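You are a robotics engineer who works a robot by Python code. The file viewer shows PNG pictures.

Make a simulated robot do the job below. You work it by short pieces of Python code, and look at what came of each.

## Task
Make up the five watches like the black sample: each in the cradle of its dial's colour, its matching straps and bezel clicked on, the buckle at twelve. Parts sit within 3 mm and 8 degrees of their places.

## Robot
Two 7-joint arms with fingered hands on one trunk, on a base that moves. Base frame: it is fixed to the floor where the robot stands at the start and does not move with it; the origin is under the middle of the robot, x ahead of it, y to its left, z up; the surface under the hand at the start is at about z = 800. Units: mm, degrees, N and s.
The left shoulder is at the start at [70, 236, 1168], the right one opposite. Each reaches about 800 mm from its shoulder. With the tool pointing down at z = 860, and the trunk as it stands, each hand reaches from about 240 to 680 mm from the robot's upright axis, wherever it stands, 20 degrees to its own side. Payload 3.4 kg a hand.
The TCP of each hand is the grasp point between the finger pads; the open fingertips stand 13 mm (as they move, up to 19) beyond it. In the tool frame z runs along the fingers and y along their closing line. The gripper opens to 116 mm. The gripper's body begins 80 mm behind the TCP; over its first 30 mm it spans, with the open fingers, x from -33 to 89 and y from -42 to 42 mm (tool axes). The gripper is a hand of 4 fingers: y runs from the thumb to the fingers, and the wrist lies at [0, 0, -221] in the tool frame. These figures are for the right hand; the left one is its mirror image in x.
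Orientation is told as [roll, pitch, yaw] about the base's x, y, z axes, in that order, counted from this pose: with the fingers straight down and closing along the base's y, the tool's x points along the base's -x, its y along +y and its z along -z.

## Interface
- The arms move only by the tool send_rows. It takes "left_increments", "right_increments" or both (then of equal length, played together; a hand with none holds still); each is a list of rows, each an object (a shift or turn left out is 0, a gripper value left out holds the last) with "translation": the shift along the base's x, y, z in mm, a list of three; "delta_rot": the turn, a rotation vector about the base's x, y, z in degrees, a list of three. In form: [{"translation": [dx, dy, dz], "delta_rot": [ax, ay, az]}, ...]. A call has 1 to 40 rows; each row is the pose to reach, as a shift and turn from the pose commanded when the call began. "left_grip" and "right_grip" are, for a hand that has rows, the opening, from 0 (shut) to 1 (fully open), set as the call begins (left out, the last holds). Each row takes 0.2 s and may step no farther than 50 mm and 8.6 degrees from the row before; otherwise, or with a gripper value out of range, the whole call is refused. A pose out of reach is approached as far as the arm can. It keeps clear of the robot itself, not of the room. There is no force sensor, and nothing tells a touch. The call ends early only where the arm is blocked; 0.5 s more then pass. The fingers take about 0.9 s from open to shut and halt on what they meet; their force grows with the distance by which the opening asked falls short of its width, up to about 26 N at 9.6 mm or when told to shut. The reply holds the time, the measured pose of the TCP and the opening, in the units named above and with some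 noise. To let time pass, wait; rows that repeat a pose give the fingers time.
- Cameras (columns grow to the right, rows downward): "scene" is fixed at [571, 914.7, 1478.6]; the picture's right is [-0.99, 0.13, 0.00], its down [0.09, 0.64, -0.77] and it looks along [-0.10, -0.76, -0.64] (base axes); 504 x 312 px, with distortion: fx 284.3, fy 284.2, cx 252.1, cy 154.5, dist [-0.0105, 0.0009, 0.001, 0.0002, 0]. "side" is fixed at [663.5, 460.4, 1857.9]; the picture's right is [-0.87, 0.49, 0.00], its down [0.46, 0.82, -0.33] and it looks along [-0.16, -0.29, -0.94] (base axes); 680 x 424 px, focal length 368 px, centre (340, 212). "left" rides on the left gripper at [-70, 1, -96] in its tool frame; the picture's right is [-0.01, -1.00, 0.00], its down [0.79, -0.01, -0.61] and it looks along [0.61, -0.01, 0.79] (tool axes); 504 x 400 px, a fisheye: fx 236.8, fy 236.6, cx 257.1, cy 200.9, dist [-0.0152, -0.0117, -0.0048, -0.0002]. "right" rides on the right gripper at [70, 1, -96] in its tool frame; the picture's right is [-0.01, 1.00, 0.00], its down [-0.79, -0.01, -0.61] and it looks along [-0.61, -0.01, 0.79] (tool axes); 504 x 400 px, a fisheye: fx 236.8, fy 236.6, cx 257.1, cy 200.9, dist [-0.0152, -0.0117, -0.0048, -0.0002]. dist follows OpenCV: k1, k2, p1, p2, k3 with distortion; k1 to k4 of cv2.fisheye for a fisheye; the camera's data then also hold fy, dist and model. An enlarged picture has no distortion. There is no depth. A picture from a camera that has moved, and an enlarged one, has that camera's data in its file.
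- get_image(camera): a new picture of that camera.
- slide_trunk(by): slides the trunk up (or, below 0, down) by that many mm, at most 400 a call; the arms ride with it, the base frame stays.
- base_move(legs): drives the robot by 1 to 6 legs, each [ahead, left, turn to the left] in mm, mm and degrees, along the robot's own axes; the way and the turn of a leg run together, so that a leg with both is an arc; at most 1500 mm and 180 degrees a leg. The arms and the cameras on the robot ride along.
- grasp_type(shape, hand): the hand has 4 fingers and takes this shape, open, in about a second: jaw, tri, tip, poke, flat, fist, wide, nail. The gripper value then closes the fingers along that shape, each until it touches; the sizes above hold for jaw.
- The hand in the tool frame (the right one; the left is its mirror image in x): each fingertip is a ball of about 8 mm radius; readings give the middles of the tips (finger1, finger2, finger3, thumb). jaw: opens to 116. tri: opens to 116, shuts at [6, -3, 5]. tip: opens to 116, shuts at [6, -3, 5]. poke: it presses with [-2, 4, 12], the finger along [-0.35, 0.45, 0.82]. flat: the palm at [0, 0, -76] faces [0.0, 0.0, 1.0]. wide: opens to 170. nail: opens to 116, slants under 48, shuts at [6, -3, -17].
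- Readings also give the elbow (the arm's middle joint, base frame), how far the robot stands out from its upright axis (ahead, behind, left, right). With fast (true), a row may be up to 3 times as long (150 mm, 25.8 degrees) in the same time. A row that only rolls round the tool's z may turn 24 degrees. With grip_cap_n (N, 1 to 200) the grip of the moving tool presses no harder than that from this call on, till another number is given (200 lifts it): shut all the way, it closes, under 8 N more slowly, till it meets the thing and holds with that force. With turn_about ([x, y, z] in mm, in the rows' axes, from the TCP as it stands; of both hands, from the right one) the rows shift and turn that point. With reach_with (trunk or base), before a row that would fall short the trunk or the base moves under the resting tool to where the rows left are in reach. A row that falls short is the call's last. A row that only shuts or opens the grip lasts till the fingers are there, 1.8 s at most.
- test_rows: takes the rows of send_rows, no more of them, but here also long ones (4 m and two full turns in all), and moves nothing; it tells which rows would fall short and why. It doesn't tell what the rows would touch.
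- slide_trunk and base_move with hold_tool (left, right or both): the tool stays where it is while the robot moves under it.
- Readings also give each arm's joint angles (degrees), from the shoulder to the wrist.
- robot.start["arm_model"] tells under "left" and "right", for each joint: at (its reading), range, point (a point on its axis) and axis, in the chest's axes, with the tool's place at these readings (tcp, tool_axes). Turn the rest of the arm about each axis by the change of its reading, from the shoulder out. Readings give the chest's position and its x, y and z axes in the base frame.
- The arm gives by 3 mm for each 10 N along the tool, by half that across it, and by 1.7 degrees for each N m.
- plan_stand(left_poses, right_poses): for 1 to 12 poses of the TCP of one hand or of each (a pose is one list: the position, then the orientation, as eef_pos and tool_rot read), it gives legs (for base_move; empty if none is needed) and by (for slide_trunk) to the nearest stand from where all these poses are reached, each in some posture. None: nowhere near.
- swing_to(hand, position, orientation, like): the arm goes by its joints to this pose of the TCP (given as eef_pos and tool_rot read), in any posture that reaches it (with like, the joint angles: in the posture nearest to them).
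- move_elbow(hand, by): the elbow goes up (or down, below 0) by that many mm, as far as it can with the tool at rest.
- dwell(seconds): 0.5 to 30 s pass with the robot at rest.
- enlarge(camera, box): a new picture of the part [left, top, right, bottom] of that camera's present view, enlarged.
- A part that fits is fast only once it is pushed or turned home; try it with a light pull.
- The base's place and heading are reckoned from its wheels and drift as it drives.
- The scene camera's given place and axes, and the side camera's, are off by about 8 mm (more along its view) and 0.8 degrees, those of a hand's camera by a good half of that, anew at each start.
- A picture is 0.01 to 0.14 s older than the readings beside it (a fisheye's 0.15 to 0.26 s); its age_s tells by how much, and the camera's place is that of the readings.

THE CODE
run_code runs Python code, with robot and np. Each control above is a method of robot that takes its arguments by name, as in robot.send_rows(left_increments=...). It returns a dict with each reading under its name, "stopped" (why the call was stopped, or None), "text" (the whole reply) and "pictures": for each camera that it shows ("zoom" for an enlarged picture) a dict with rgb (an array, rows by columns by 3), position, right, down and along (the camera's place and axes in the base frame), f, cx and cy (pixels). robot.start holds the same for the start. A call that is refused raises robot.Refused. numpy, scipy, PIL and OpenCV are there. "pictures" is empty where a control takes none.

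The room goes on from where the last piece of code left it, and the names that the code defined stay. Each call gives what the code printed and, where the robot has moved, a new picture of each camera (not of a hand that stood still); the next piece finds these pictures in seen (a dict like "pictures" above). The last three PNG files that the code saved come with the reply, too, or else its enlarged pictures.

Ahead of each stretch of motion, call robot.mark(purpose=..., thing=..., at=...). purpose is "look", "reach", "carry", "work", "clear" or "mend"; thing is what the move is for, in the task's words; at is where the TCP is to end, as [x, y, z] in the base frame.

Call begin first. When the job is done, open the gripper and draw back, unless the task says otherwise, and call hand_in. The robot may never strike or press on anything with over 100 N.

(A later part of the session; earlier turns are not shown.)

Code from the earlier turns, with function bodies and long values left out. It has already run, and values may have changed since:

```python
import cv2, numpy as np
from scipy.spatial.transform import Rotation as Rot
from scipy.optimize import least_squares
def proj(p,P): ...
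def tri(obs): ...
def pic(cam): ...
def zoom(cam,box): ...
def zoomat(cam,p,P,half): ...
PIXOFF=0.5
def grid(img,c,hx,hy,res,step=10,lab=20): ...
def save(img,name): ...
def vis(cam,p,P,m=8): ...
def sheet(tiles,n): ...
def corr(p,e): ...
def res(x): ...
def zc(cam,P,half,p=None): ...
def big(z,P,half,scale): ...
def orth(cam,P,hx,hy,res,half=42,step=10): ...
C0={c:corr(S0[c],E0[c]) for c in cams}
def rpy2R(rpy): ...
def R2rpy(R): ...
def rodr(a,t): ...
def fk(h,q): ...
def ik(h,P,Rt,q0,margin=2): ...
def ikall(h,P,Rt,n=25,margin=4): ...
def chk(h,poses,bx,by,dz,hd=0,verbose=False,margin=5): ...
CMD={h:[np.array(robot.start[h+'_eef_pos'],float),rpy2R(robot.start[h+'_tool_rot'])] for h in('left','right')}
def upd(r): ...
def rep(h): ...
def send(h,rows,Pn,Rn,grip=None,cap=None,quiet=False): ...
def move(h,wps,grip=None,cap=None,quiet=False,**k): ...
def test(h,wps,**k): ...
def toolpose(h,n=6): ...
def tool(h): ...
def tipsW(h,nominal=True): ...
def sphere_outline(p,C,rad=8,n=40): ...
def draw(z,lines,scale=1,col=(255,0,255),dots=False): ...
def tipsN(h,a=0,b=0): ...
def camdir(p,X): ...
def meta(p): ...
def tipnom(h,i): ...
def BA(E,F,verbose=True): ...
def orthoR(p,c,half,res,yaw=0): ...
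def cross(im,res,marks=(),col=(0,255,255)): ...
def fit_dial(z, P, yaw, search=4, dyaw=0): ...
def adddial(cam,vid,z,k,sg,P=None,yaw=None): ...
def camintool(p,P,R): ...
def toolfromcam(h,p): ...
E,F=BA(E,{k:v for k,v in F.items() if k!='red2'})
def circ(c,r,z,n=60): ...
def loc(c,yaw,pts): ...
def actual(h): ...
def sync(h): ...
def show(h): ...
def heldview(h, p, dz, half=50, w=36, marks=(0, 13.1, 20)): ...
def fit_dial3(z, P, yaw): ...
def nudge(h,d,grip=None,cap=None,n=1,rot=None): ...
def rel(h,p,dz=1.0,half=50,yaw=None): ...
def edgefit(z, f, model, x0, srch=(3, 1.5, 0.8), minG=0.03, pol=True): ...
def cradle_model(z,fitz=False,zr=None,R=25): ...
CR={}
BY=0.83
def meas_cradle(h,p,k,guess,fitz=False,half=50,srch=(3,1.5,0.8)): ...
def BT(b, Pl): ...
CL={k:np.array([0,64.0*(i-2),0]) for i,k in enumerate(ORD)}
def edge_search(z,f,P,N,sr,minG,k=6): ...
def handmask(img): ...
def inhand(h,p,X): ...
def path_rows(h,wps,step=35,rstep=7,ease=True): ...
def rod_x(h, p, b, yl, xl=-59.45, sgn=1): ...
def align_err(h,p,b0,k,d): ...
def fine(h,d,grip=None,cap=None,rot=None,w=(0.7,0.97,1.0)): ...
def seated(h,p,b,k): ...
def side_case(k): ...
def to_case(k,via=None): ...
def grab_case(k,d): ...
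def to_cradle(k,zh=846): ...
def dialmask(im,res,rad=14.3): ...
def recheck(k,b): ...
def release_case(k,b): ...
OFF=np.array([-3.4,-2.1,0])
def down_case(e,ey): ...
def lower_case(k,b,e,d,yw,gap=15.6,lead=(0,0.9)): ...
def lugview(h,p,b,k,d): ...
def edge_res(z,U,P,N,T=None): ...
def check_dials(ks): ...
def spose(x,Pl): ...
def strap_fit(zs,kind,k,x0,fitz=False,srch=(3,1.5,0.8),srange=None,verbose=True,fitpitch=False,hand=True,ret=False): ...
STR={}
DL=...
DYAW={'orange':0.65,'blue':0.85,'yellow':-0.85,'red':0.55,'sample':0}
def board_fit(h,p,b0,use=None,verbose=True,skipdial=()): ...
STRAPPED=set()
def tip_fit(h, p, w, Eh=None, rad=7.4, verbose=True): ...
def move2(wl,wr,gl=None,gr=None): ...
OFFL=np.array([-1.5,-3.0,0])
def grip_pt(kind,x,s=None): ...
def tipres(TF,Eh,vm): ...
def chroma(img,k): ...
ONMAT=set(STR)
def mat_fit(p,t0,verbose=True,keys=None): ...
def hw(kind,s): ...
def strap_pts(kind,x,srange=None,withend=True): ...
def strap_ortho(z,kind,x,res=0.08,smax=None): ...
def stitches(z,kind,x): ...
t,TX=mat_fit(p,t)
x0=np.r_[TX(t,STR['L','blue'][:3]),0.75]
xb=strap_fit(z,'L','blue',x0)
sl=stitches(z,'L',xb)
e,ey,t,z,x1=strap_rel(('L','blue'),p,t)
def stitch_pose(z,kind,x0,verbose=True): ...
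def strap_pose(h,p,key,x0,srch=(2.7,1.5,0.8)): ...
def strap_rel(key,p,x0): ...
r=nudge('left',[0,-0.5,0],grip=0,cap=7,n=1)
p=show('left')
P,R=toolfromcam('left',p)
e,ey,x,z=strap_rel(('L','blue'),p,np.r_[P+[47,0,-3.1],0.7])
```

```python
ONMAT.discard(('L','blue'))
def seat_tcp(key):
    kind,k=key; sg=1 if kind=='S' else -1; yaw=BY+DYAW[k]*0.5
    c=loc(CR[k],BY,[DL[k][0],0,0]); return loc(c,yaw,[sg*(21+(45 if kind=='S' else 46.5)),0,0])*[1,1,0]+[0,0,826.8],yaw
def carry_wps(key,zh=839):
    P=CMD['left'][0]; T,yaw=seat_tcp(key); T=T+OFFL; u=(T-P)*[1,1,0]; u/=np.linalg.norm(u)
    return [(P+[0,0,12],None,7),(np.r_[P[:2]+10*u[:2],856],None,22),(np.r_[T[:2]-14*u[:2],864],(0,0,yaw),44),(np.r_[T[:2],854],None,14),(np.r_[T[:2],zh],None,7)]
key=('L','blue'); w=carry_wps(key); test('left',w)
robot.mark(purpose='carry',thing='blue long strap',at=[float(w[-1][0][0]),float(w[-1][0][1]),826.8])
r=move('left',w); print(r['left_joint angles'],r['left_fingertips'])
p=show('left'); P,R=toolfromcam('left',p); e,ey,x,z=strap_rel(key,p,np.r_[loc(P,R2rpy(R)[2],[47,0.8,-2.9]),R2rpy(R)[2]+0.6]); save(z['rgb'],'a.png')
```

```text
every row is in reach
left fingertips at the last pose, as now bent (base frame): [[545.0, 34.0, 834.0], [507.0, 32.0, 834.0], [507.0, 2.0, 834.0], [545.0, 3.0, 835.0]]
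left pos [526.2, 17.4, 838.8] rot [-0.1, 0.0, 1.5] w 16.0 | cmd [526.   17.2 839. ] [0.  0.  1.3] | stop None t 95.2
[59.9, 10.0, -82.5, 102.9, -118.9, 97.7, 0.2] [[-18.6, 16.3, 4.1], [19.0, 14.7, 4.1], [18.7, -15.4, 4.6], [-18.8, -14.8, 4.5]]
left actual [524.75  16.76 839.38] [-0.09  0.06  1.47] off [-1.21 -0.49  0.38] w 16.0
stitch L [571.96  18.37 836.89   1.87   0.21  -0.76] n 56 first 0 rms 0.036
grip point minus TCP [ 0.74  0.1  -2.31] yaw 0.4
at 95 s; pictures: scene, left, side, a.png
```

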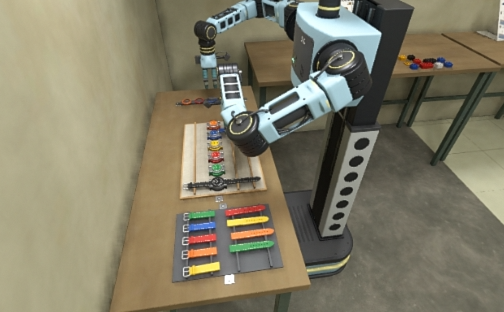

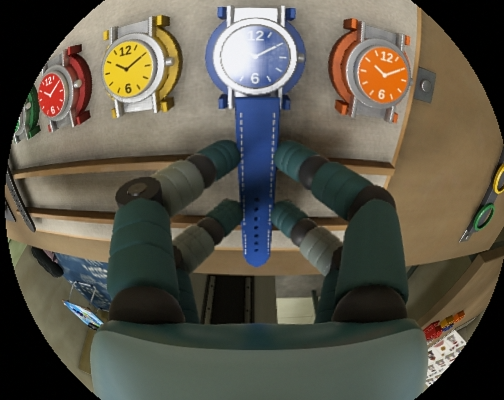

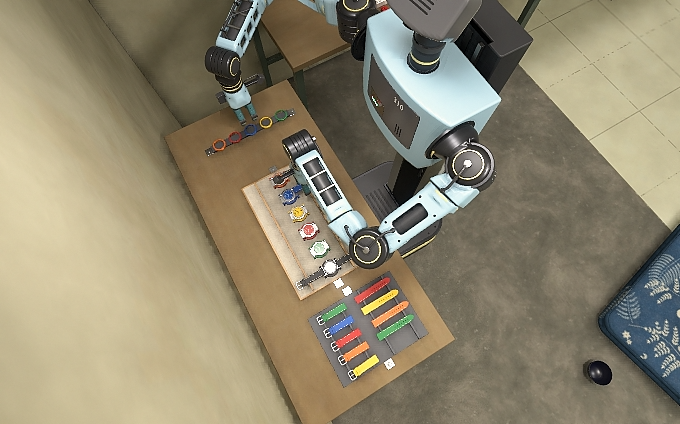

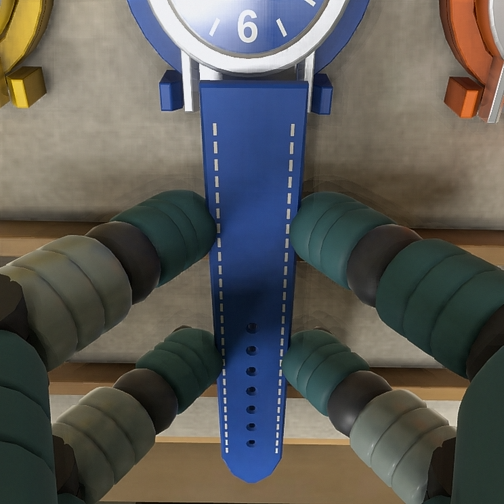

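```python
def case_pose(h,p,k,b0):
    b=board_fit(h,p,b0); c=BT(b,DL[k]); yw=b[3]+DYAW[k]
    z=corr(zoomat(h,corr(p,E[h]),c,46),E[h]); Q,y,sc=fit_dial(z,c,yw,search=2.5)
    print('own dial minus expected',(Q-c).round(2),round(y-yw,2),'score',round(sc,2))
    if sc>0.7: c,yw=Q,y
    return b,c,yw
def strap_err(key,p,b0,xh=None):
    kind,k=key; sg=1 if kind=='S' else -1; P,R=toolfromcam('left',p); yh=R2rpy(R)[2]
    xh=xh if xh is not None else [-sg*(45 if kind=='S' else 46.5),0.3,-2.7,0]
    x,z=strap_pose('left',p,key,np.r_[loc(P,yh,xh[:3]),yh+xh[3]])
    xh=np.r_[inhand('left',p,x[:3]),x[3]-yh]
    b,c,yw=case_pose('left',p,k,b0); q=Rot.from_euler('z',-yw,degrees=True).apply(x[:3]-c)
    print('in hand',xh.round(2),'| end from dial',q.round(2),'yaw',round(x[3]-yw,2),'pitch',round(x[4],2),'roll',round(x[5],2))
    return b,q,x[3]-yw,xh,x,c,yw
def board_guess(h,p,off):
    P,R=toolfromcam(h,p); return np.r_[CR['yellow']+off+(P-CMD[h][0])*0.7,BY]
b,q,qy,xh,x,c,yw=strap_err(key,p,board_guess('left',p,OFFL))
def slotview(p,key,c,yw,name='a.png',dz=-4.6):
    sg=1 if key[0]=='S' else -1; cc=loc(c,yw,[sg*24,0,dz]); z=corr(zoomat('left',corr(p,E['left']),cc,42),E['left'])
    save(np.hstack([cross(orthoR(z,cc,19,0.06,yw),0.06,(0,3,10.3)),cv2.resize(z['rgb'],(634,634),interpolation=cv2.INTER_CUBIC)]),name)
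slotview(p,key,c,yw)
```

```text
stitch L [571.98  18.36 836.87   1.87   0.21  -0.79] n 56 first 0 rms 0.037
board [589.05  83.93 816.82   0.8 ] [('orange', 20, 20), ('yellow', 20, 20), ('red', 20, 20)] dials [('o', 0.02), ('b', 0.11), ('y', 0.04), ('r', 0.18)]
own dial minus expected [-0.02  0.11  0.  ] 0.0 score 0.92
in hand [47.25  0.39 -2.51  0.4 ] | end from dial [-18.54  -1.17   9.15] yaw 0.22 pitch 0.21 roll -0.79
at 95 s; pictures: a.png
```

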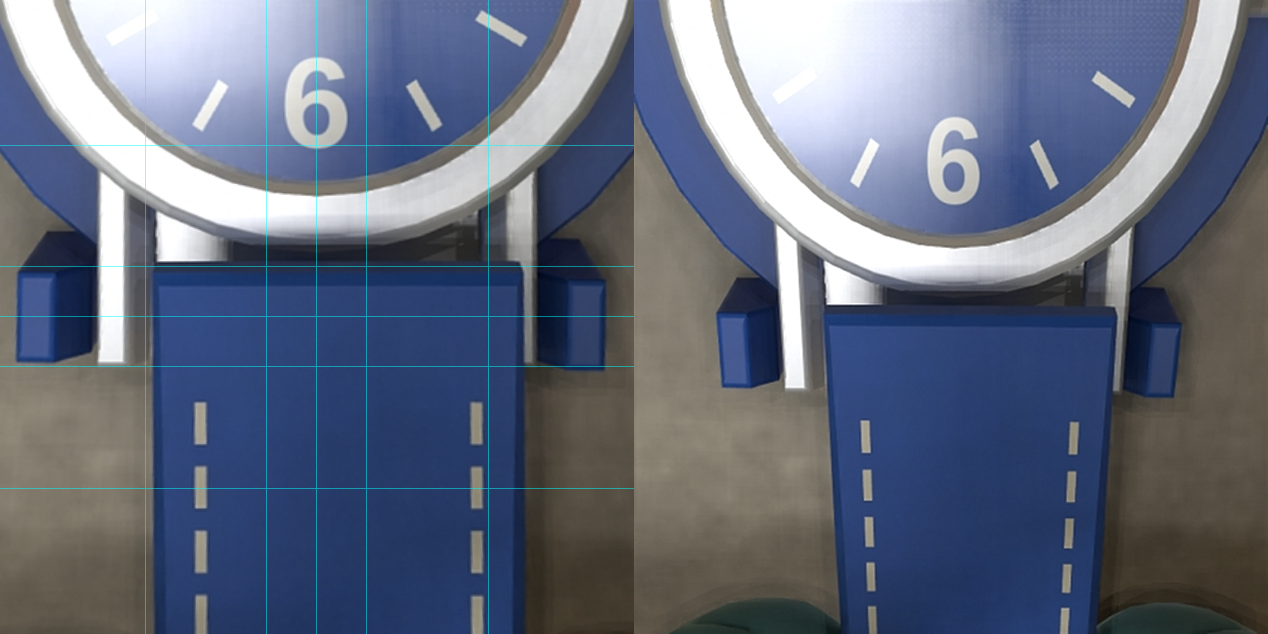

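```python
S=F['sample']; ob=[]
for kind in 'LS':
    sg=1 if kind=='S' else -1; res_=[]
    for cam in('side','scene'):
        z=corr(zoomat(cam,C0[cam],loc(S,BY,[sg*45,0,-5]),42),E[cam]); x0=np.r_[loc(S,BY,[sg*21,0,-5.6]),BY,0,0]
        S_=stitches(z,kind,x0)
        if len(S_): 
            i=np.round((sg*S_[:,0]-7.7)/3.4); print(kind,cam,len(S_),'ds',np.median(sg*S_[:,0]-7.7-3.4*i).round(2),'dy',np.median(S_[:,1]-np.sign(S_[:,1])*7.3).round(2),'first',i.min())
z=corr(zoomat('scene',C0['scene'],S,42),E['scene']); print(fit_dial(z,S,BY)[0]-S)
z=corr(zoomat('side',C0['side'],S,42),E['side']); save(cross(orthoR(z,S-[0,0,5.6],36,0.09,BY),0.09,(0,21,28.7)),'a.png')
```

```text
L side 23 ds 0.3 dy -0.08 first 0.0
L scene 57 ds 0.13 dy -0.26 first 0.0
S side 30 ds -0.42 dy -0.05 first -0.0
S scene 30 ds -0.45 dy -0.16 first -0.0
[-0.333  0.442  0.   ]
at 95 s; pictures: a.png
```

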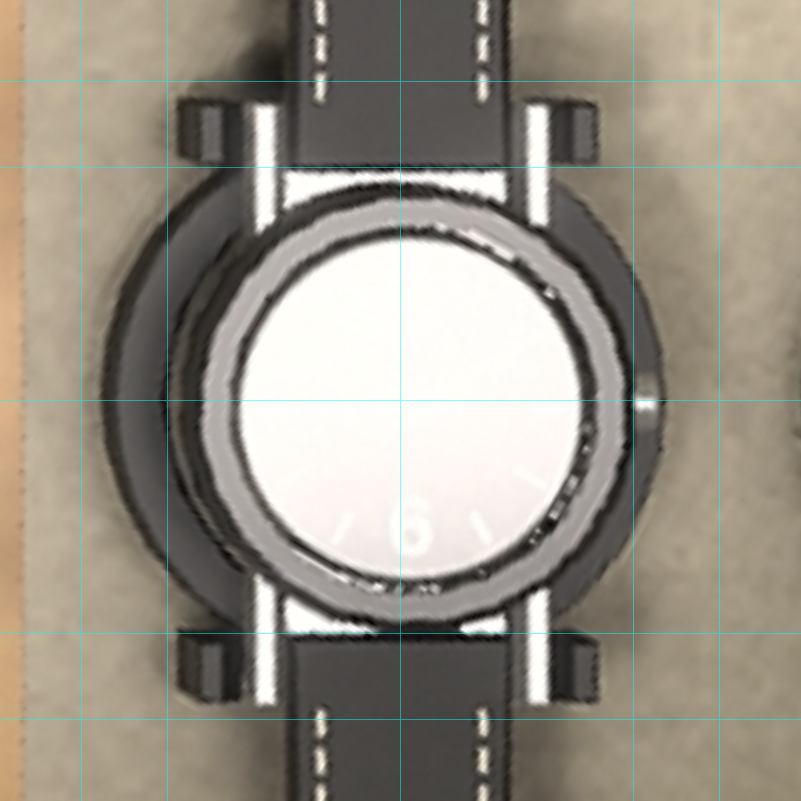

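```python
def toward(key,q,qy,yw,ztop,gain=1.0):
    sg=1 if key[0]=='S' else -1; v=np.array([sg*20.9-q[0],-q[1],0]); 
    v=Rot.from_euler('z',yw,degrees=True).apply(v)*gain; v[2]=ztop-q[2]; return v
def damp(v): return np.r_[np.sign(v[:2])*np.maximum(np.abs(v[:2])*0.6,np.abs(v[:2])-0.6),v[2]]
v=damp(toward(key,q,qy,yw,-0.6)); P=CMD['left'][0]
r=move('left',[(P+v*[1,1,0.5],None,4),(P+v,None,4)])
p=show('left'); b,q,qy,xh,x,c,yw=strap_err(key,p,board_guess('left',p,OFFL+[-2.4,1.2,0]),xh); slotview(p,key,c,yw)
```

```text
left pos [523.6, 18.0, 830.3] rot [0.0, 0.0, 1.5] w 16.0 | cmd [524.2  17.9 829.2] [0.  0.  1.3] | stop None t 96.7
left actual [523.72  17.42 829.91] [0.02 0.01 1.33] off [-0.45 -0.48  0.66] w 16.0
stitch L [570.94  18.87 827.58   1.69   0.04  -0.65] n 56 first 0 rms 0.04
board [590.78  82.29 817.83   0.67] [('orange', 20, 20), ('yellow', 20, 20), ('red', 20, 20)] dials [('o', 0.02), ('y', 0.05), ('r', 0.1)]
own dial minus expected [-0.07  0.09  0.  ] -0.15 score 0.82
in hand [47.24  0.35 -2.33  0.36] | end from dial [-21.06   0.99  -1.16] yaw 0.32 pitch 0.04 roll -0.65
at 97 s; pictures: scene, left, side, a.png
```

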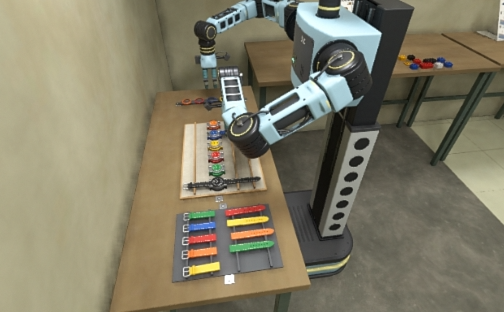

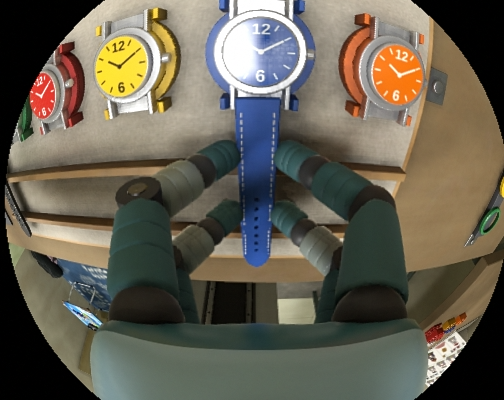

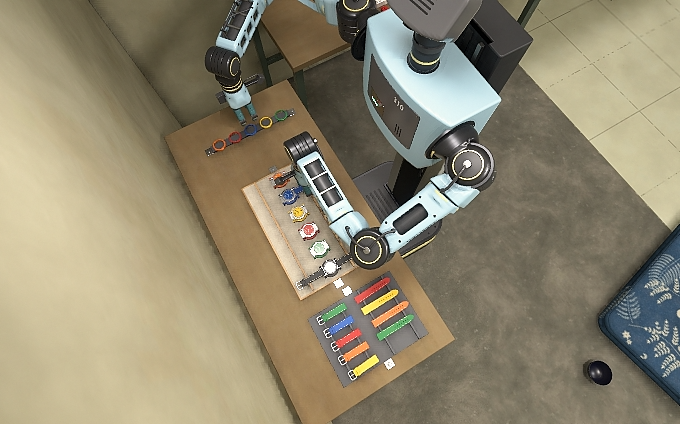

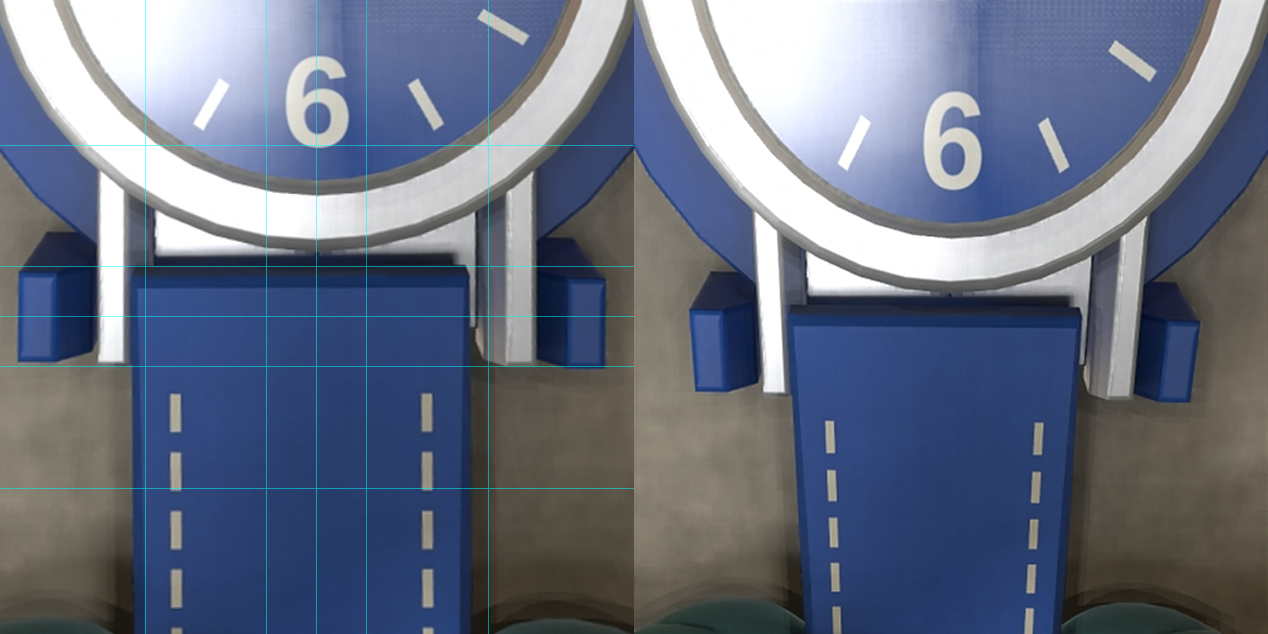

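```python
robot.mark(purpose='work',thing='blue long strap',at=[524.2,17.2,824.5])
P=CMD['left'][0]
r=move('left',[(P+[0.1,-0.7,-1.0],None,1.2),(P+[0.1,-0.7,-4.9],None,2)]); print(r['left_fingertips'])
p=show('left'); b,q,qy,xh,x,c,yw=strap_err(key,p,b,xh); slotview(p,key,c,yw)
```

```text
left pos [524.6, 16.8, 825.2] rot [0.0, 0.0, 1.5] w 16.0 | cmd [524.3  17.2 824.3] [0.  0.  1.3] | stop None t 97.9
[[-19.1, 16.4, 5.2], [19.0, 14.7, 4.1], [18.7, -15.4, 4.6], [-18.8, -14.8, 4.5]]
left actual [524.09  14.09 824.46] [ 0.04 -0.03  1.38] off [-0.17 -3.12  0.11] w 16.0
stitch L [571.31  15.96 822.31   2.1   -0.09  -0.73] n 56 first 0 rms 0.042
board [591.26  80.81 816.41   0.66] [('orange', 20, 20), ('yellow', 20, 20), ('red', 20, 20)] dials [('o', 0.02), ('y', 0.06), ('r', 0.07)]
own dial minus expected [-0.06  0.02  0.  ] 0.15 score 0.88
in hand [47.25  0.73 -2.15  0.72] | end from dial [-21.2   -0.26  -5.  ] yaw 0.43 pitch -0.09 roll -0.73
at 98 s; pictures: scene, left, side, a.png
```

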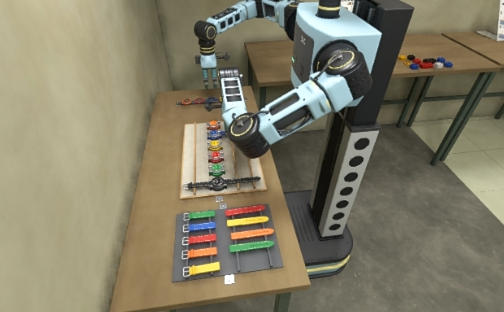

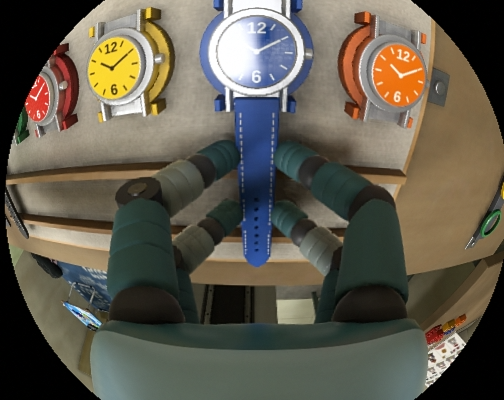

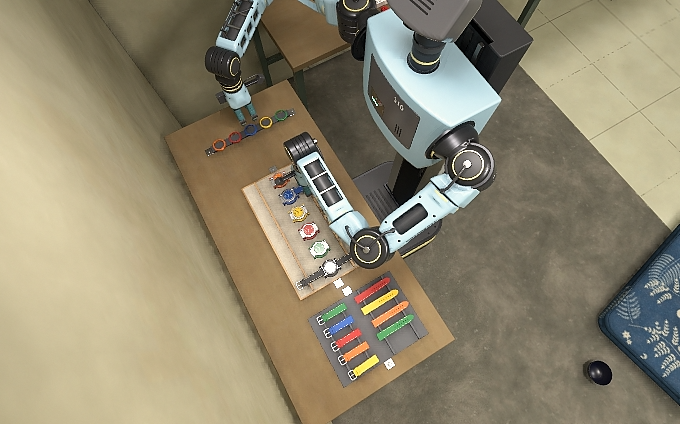

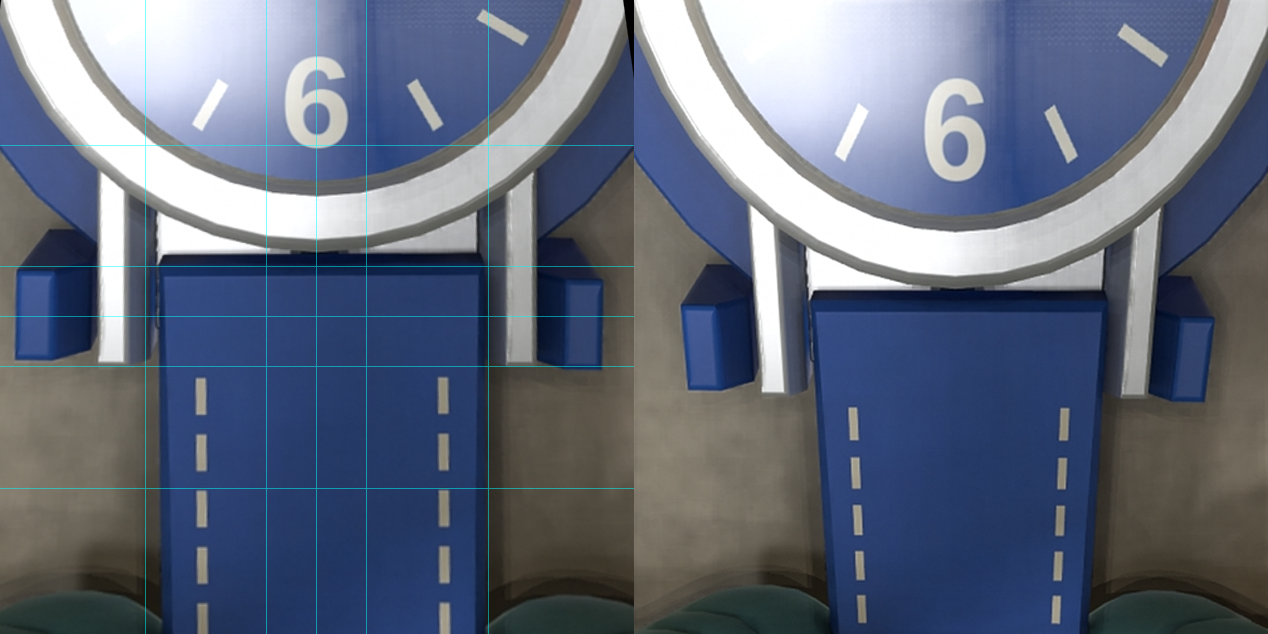

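```python
r=fine('left',[0.2,0.2,-2.0],grip=0,cap=16,w=(0.1,0.55,0.95,1.0)); print(r['left_fingertips'])
p=show('left'); b,q,qy,xh,x,c,yw=strap_err(key,p,b,xh); print('TCP over dial',round(toolfromcam('left',p)[0][2]-c[2],2)); slotview(p,key,c,yw)
```

```text
left pos [522.7, 16.8, 825.0] rot [-0.1, 0.0, 1.5] w 16.9 | cmd [524.5  17.4 822.3] [0.  0.  1.3] | stop None t 98.9
[[-18.7, 15.3, 3.9], [18.2, 14.1, 3.5], [18.7, -15.4, 4.6], [-18.8, -14.8, 4.5]]
left actual [523.06  15.97 824.08] [-0.16  0.06  1.35] off [-1.41 -1.43  1.73] w 16.9
stitch L [570.31  17.63 822.61   2.25  -0.04  -0.16] n 52 first 0 rms 0.086
board [590.11  82.09 816.64   0.65] [('orange', 20, 20), ('yellow', 20, 20), ('red', 20, 20)] dials [('o', 0.07), ('b', 0.16), ('y', 0.06), ('r', 0.19)]
own dial minus expected [-0.13  0.1   0.  ] 0.0 score 0.89
in hand [47.27  0.54 -1.46  0.9 ] | end from dial [-20.96  -0.02  -4.92] yaw 0.75 pitch -0.04 roll -0.16
TCP over dial -3.46
at 99 s; pictures: scene, side, a.png
```

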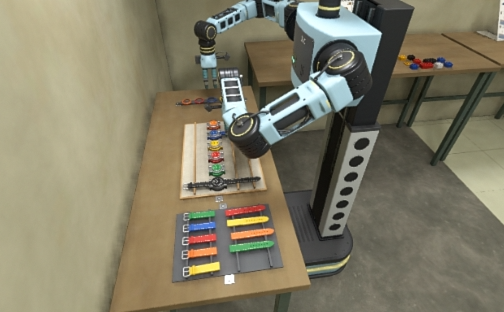

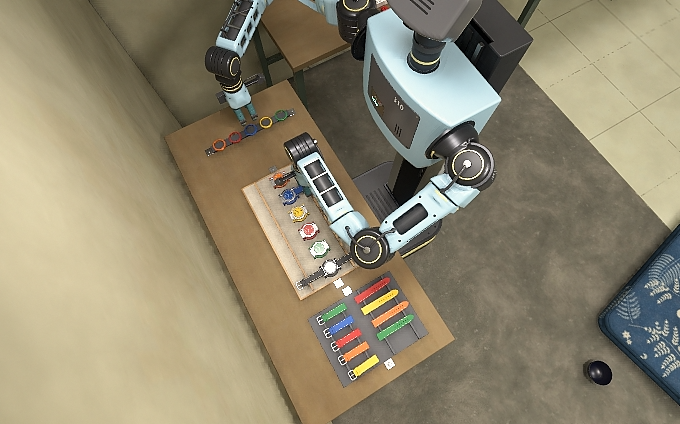

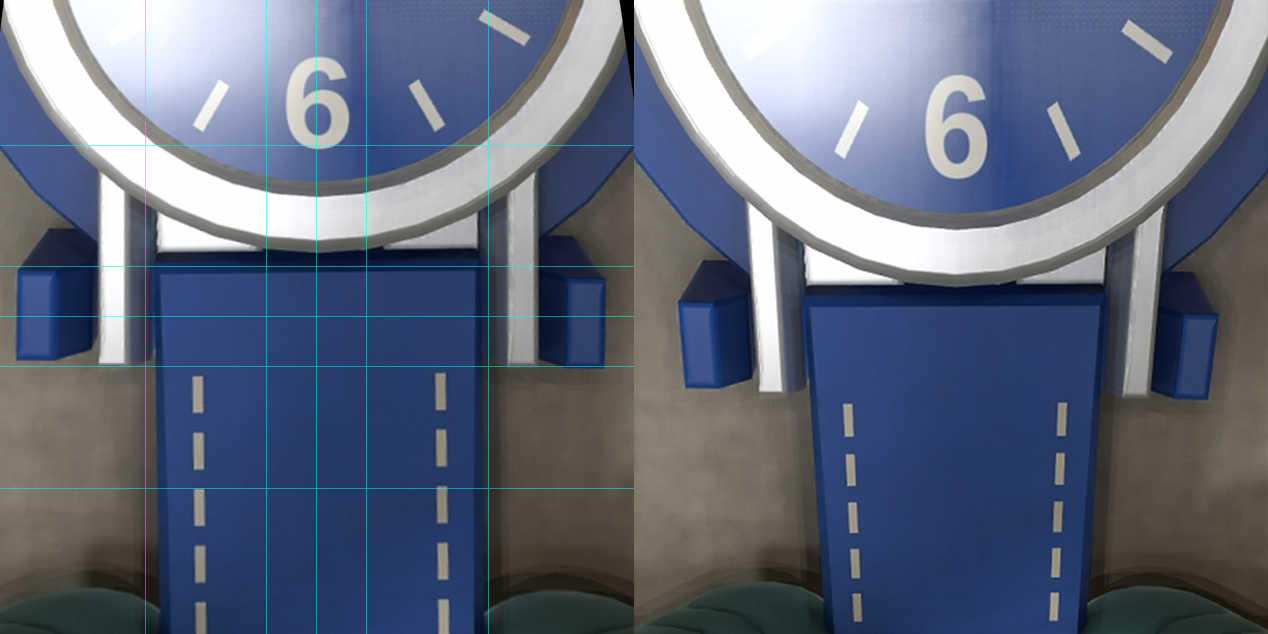

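```python
c_before=c-BT(b,CL['blue']); P=CMD['left'][0]
rows=[{'translation':t} for t in([0,0,1.7],[-0.9,0,1.9],[-1.9,0,1.9],[-2.0,0,1.9])]
r=send('left',rows,P+rows[-1]['translation'],CMD['left'][1]); print(r['left_fingertips'])
p=show('left'); b,q,qy,xh,x,c,yw=strap_err(key,p,b,xh); print('dial on board',c_before,c-BT(b,CL['blue']),'TCP from dial',(toolfromcam('left',p)[0]-c).round(2)); slotview(p,key,c,yw)
```

```text
left pos [523.8, 17.4, 825.2] rot [-0.1, -0.1, 1.5] w 17.0 | cmd [522.5  17.4 824.2] [0.  0.  1.3] | stop None t 99.8
[[-18.7, 15.3, 3.9], [18.2, 14.1, 3.5], [18.7, -15.4, 4.6], [-18.8, -14.8, 4.5]]
left actual [523.29  16.4  825.96] [ 0.04 -0.03  1.36] off [ 0.83 -1.01  1.71] w 17.0
stitch L [570.6   17.9  824.42   2.08  -0.14   0.01] n 51 first 0 rms 0.064
board [590.91  82.41 818.63   0.65] [('orange', 20, 20), ('yellow', 21, 21), ('red', 20, 20)] dials [('o', 0.06), ('b', 0.64), ('y', 0.08), ('r', 0.04)]
own dial minus expected [-0.64 -0.04  0.  ] -0.15 score 0.89
in hand [47.33  0.37 -1.54  0.71] | end from dial [-20.95   0.01  -5.11] yaw 0.73 pitch -0.14 roll 0.01
dial on board [ 0.416  0.103 10.9  ] [-0.091 -0.03  10.9  ] TCP from dial [-68.25  -1.99  -3.57]
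at 100 s; pictures: scene, side, a.png
```

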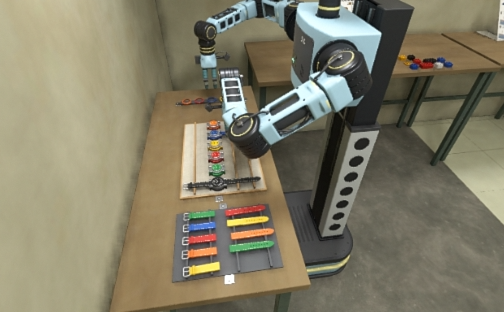

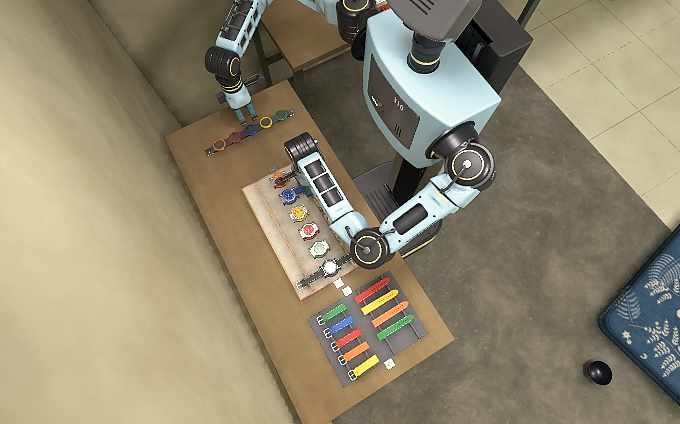

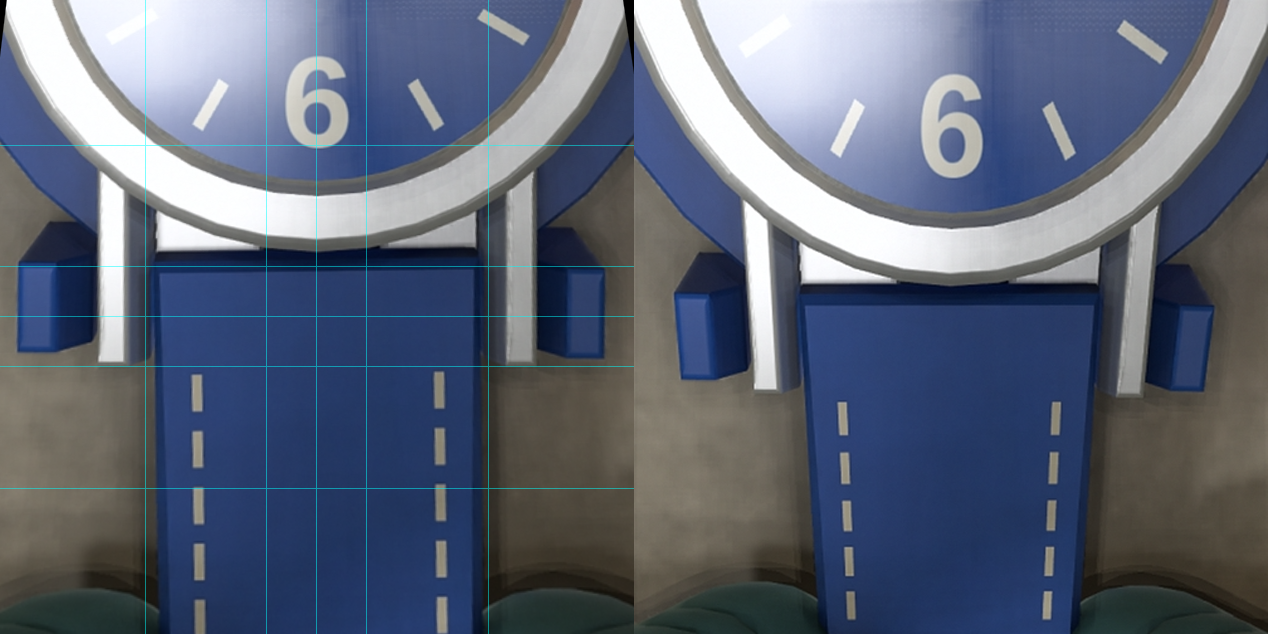

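```python
r=fine('left',[-1.3,0,0.3],w=(0.6,0.95,1.0)); print(r['left_fingertips'])
p=show('left'); b,q,qy,xh,x,c,yw=strap_err(key,p,b,xh); print('dial on board',c-BT(b,CL['blue']),'TCP from dial',(toolfromcam('left',p)[0]-c).round(2)); slotview(p,key,c,yw)
```

```text
left pos [523.5, 17.5, 825.2] rot [-0.1, -0.1, 1.5] w 17.0 | cmd [521.2  17.4 824.5] [0.  0.  1.3] | stop None t 100.6
[[-18.7, 15.3, 3.9], [18.2, 14.1, 3.5], [18.7, -15.4, 4.6], [-18.8, -14.8, 4.5]]
left actual [522.95  16.5  825.93] [ 0.05 -0.06  1.38] off [ 1.79 -0.91  1.38] w 17.0
stitch L [570.48  18.01 824.42   2.04  -0.18  -0.02] n 51 first 0 rms 0.074
board [591.31  82.41 818.56   0.66] [('orange', 21, 21), ('yellow', 20, 20), ('red', 20, 20)] dials [('o', 0.01), ('b', 1.17), ('y', 0.07), ('r', 0.09)]
own dial minus expected [-1.19  0.05  0.  ] -0.15 score 0.87
in hand [47.55  0.37 -1.5   0.66] | end from dial [-20.93   0.04  -5.03] yaw 0.68 pitch -0.18 roll -0.02
dial on board [-0.645  0.054 10.9  ] TCP from dial [-68.45  -1.97  -3.53]
at 101 s; pictures: scene, side, a.png
```

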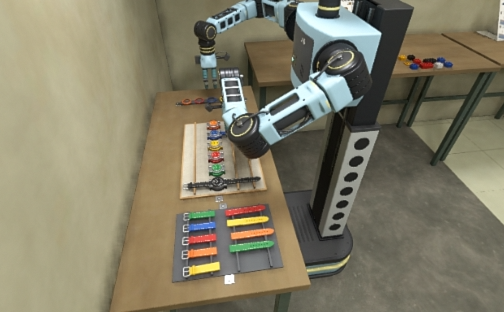

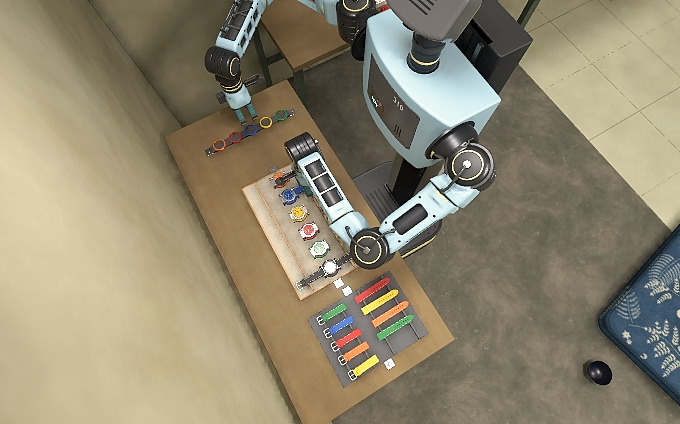

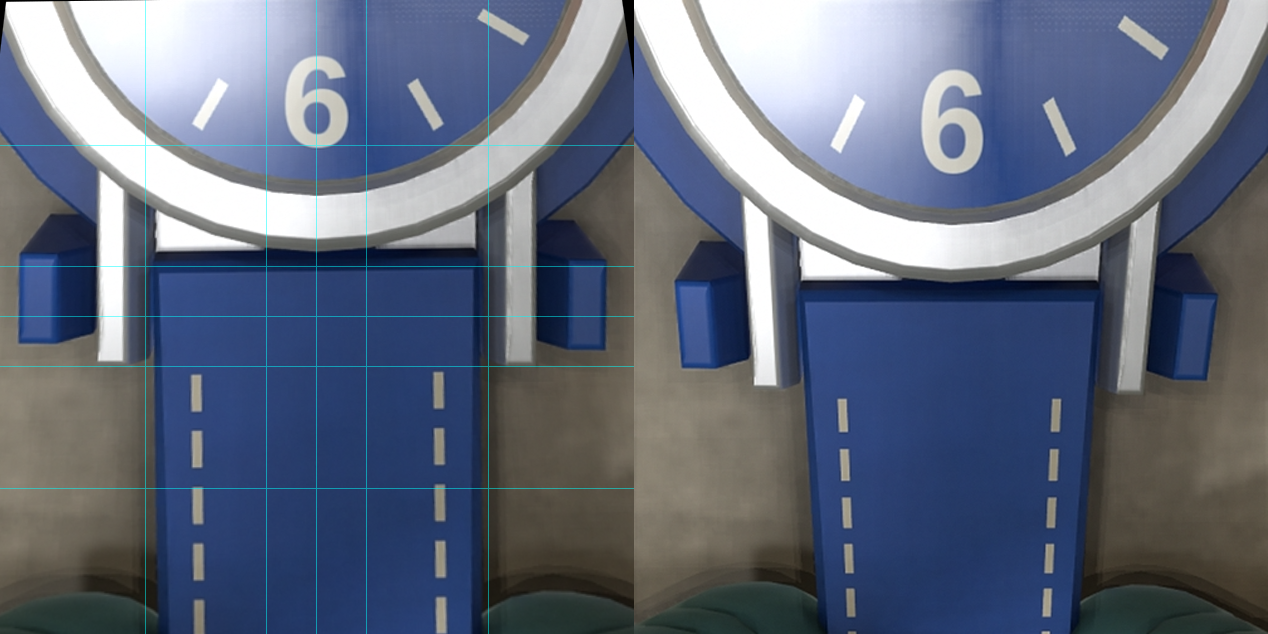

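```python
def dial_z(p,b,k,c,yw):
    z=corr(zoomat('left',corr(p,E['left']),c,46),E['left']); Q,y,sc=fit_dial3(z,c,yw); 
    zr=corr(zoomat('right',corr(pic('right'),E['right']),CR[k]+OFF+[0,0,10],30),E['right']); Qr,yr,scr=fit_dial(zr,CR[k]+OFF+[0,0,10.5],BY)
    print('dial z over rim (left cam)',round(Q[2]-b[2],2),round(sc,2),'| right cam',Qr.round(2),round(scr,2)); return zr
z_a=dial_z(p,b,'blue',c,yw)
r=fine('left',[2.0,0,2.8],w=(0.5,0.9,1.0,1.0)); print(r['left_fingertips'])
p=show('left'); b,q,qy,xh,x,c,yw=strap_err(key,p,b,xh); z_b=dial_z(p,b,'blue',c,yw); slotview(p,key,c,yw); save(np.hstack([z_a['rgb'],z_b['rgb']]),'b.png')
```

```text
dial z over rim (left cam) 10.48 0.89 | right cam [591.01  20.45 829.07] 0.78
left pos [522.4, 18.2, 826.5] rot [-0.1, 0.1, 1.5] w 16.9 | cmd [523.2  17.4 827.3] [0.  0.  1.3] | stop None t 101.5
[[-18.7, 15.3, 3.9], [18.2, 14.1, 3.5], [18.7, -15.4, 4.6], [-18.8, -14.8, 4.5]]
left actual [522.05  17.21 828.36] [-0.04  0.06  1.25] off [-1.12 -0.2   1.01] w 16.9
stitch L [569.43  18.52 826.19   1.88   0.34   0.14] n 50 first 0 rms 0.057
board [590.39  82.86 819.31   0.56] [('orange', 21, 21), ('yellow', 20, 20), ('red', 20, 20)] dials [('o', 0.04), ('b', 1.15), ('y', 0.05), ('r', 0.15)]
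own dial minus expected [-1.16  0.04  0.  ] -0.15 score 0.89
in hand [47.4   0.28 -2.18  0.63] | end from dial [-20.99   0.07  -4.02] yaw 0.62 pitch 0.34 roll 0.14
dial z over rim (left cam) 11.38 0.9 | right cam [590.88  21.5  829.07] 0.78
at 102 s; pictures: scene, side, a.png, b.png
```

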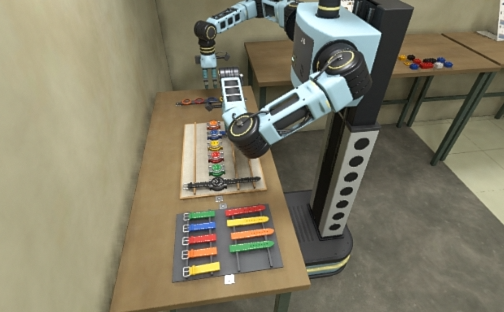

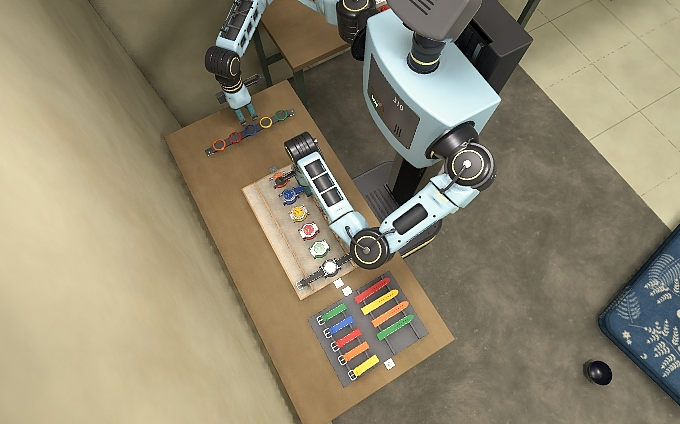

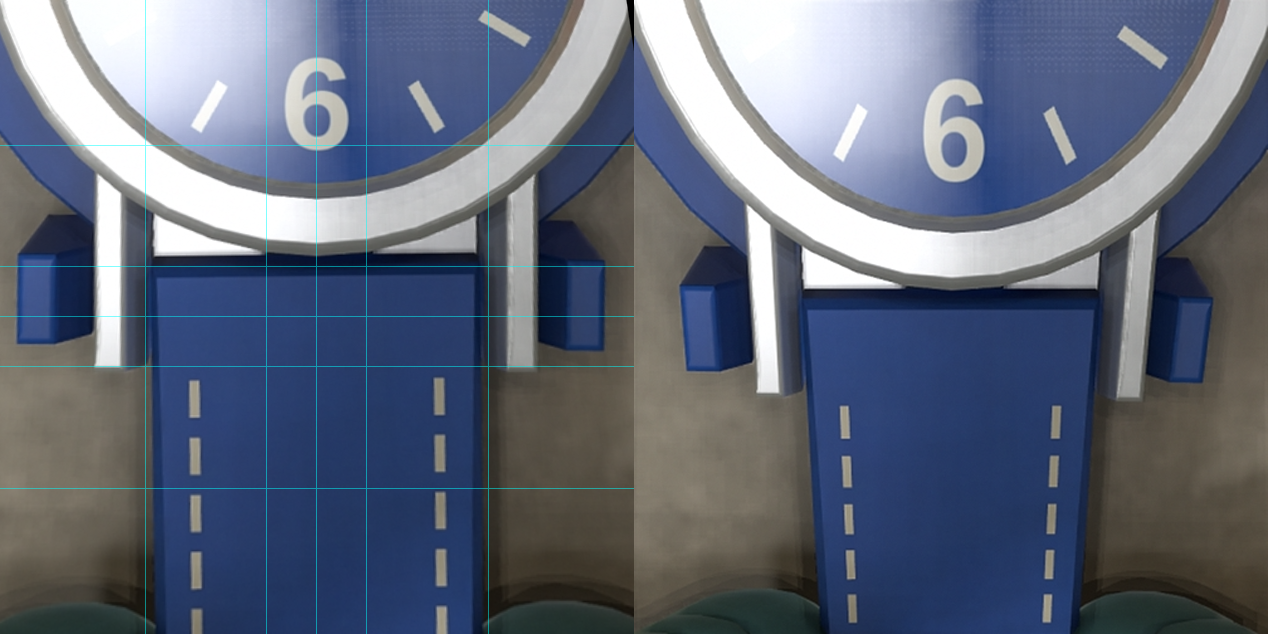

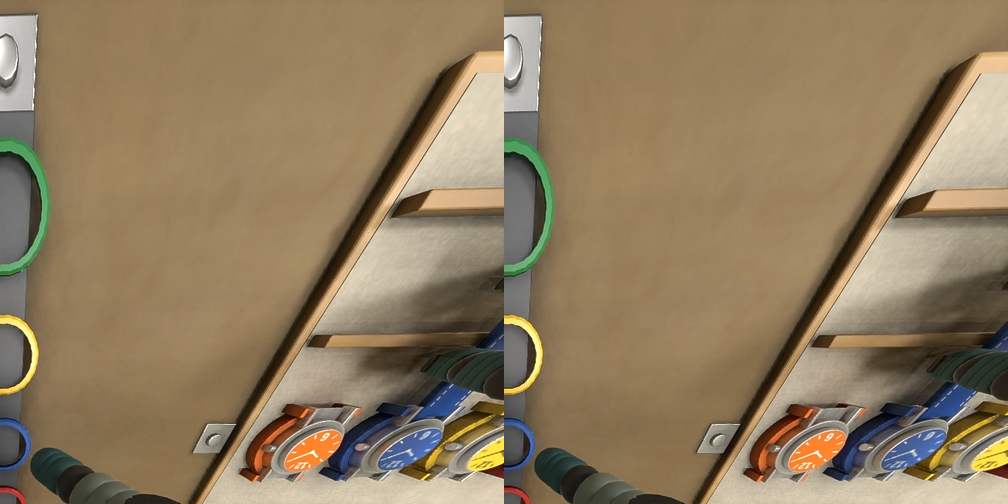

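```python
STRAPPED.add('blue')
def let_go(key,dz=-2.2,dx=0.0):
    robot.mark(purpose='clear',thing=key[1]+(' buckle' if key[0]=='S' else ' long')+' strap',at=[float(v) for v in CMD['left'][0]+[0,0,30]])
    r=fine('left',[dx,0,dz],w=(0.8,1.0)); r=nudge('left',[0,0,0],grip=24,n=1)
def to_strap(key,yoff=0.0,zh=838):
    kind,k=key; x=STR[key]; T=grip_pt(kind,x)+OFFM+[0,yoff,0]; P=CMD['left'][0]; u=(T-P)*[1,1,0]; u/=np.linalg.norm(u)
    robot.mark(purpose='reach',thing=k+(' buckle' if kind=='S' else ' long')+' strap',at=[float(T[0]),float(T[1]),819.4])
    wps=[(P+[0,0,14],None,12),(np.r_[P[:2]+10*u[:2],858],None,22),(np.r_[T[:2]-14*u[:2],860],(0,0,x[3]-0.1),45),(np.r_[T[:2],851],None,14),(np.r_[T[:2],zh],None,7)]
    r=move('left',wps); p=show('left'); P,R=toolfromcam('left',p)
    return strap_rel(key,p,np.r_[x[:3]+OFFM+[0,0,0.3]+(P-CMD['left'][0])*0.7,x[3]])
OFFM=np.array([-1.0,-2.7,0])
let_go(key,dz=-2.0,dx=0.5)
p=pic('left'); b,q,qy,xh,x,c,yw=strap_err(key,p,b,xh); DL['blue'][:2]=Rot.from_euler('z',-b[3],degrees=True).apply(c-b[:3])[:2]; DYAW['blue']=yw-b[3]; print(DL['blue'],DYAW['blue'])
key=('S','blue'); e,ey,x,z=to_strap(key); save(z['rgb'],'a.png')
```

```text
left pos [523.0, 16.2, 824.7] rot [-0.1, 0.0, 1.5] w 16.9 | cmd [523.7  17.4 825.3] [0.  0.  1.3] | stop None t 102.5
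left pos [523.0, 16.2, 824.8] rot [-0.1, 0.0, 1.5] w 23.9 | cmd [523.7  17.4 825.3] [0.  0.  1.3] | stop None t 103.7
stitch L [570.08  17.54 824.81   1.8   -0.16  -0.04] n 56 first 0 rms 0.019
board [590.64  82.02 818.86   0.58] [('orange', 21, 21), ('yellow', 20, 20), ('red', 20, 20)] dials [('o', 0.04), ('b', 0.85), ('y', 0.04), ('r', 0.08)]
own dial minus expected [-0.83 -0.1   0.  ] -0.35 score 0.89
in hand [47.31  0.32 -1.95  0.55] | end from dial [-20.93   0.    -4.95] yaw 0.72 pitch -0.16 roll -0.04
[ -0.282 -64.089  10.9  ] 0.5000000000000002
left pos [647.6, 425.9, 838.4] rot [0.0, 0.0, 0.9] w 25.2 | cmd [647.4 426.2 838. ] [0.  0.  0.7] | stop None t 108.0
left actual [646.33 425.39 837.75] [0.18 0.05 0.74] off [-1.1  -0.79 -0.25] w 25.2
stitch S [600.99 425.13 816.57   0.64  -0.01  -0.07] n 28 first 0 rms 0.022
grip point minus TCP [ -0.35   0.25 -21.17] yaw -0.1
at 108 s; pictures: scene, left, side, a.png
```

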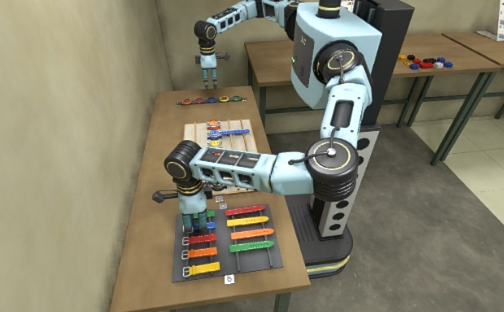

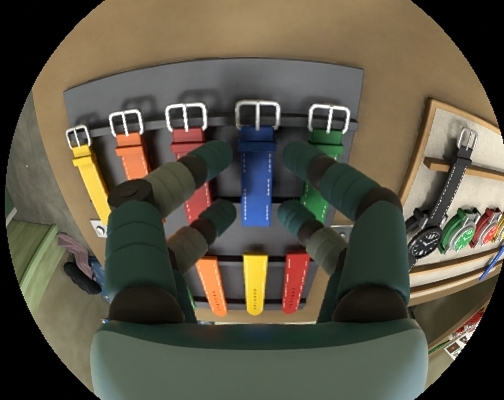

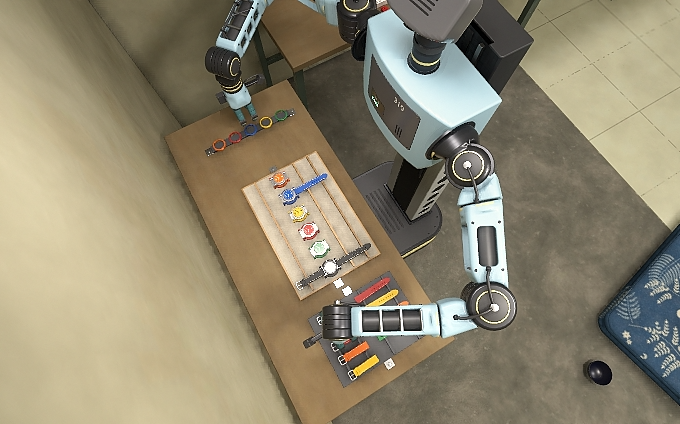

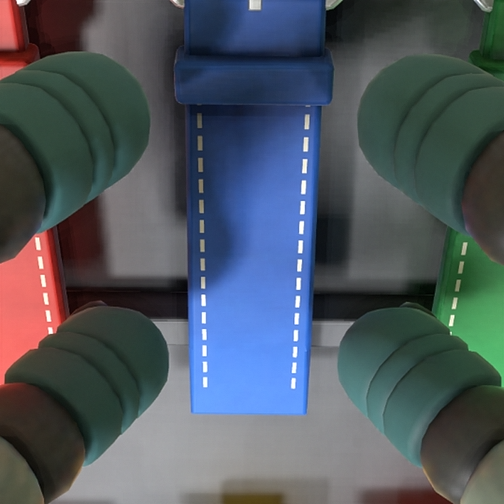

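```python
def soft(v): return np.sign(v)*np.maximum(np.abs(v)*0.45,np.abs(v)-0.9)
def down_strap(key,e,ey,x,yoff=0.0,xoff=0.0):
    P=CMD['left'][0]; v=np.r_[soft(e[:2]+[xoff,yoff]),0]; y=R2rpy(CMD['left'][1])[2]+ey*0.7; dz=e[2]+3.0
    r=move('left',[(P+v+[0,0,dz*0.55],(0,0,y),8),(P+v+[0,0,dz],None,5)])
    p=show('left'); return strap_rel(key,p,x)
def grab_strap(key,e):
    r=nudge('left',[0,0.6*e[1],np.clip(e[2]+3.0,-1,1) if abs(e[2]+3.0)>0.5 else 0],grip=0,cap=7,n=1); print(r['left_fingertips'])
    ONMAT.discard(key); return 13<r['left_width']<21
e,ey,x,z=down_strap(key,e,ey,x,xoff=-0.2); save(z['rgb'],'a.png')
if abs(e[2]+3)<1.0 and np.hypot(*e[:2])<2.5:
    ok=grab_strap(key,e); p=pic('left'); e,ey,x,z=strap_rel(key,p,x); save(z['rgb'],'b.png')
```

```text
left pos [647.5, 426.0, 819.5] rot [0.0, 0.0, 0.8] w 25.2 | cmd [647.2 426.3 819.8] [0.  0.  0.7] | stop None t 109.4
left actual [646.97 425.48 819.73] [0.2  0.03 0.86] off [-0.22 -0.82 -0.1 ] w 25.2
few stitches 0
  end check: dx 0.0 n 0
grip point minus TCP [204.85   0.31  -3.15] yaw -0.47
at 109 s; pictures: scene, left, side, a.png
```

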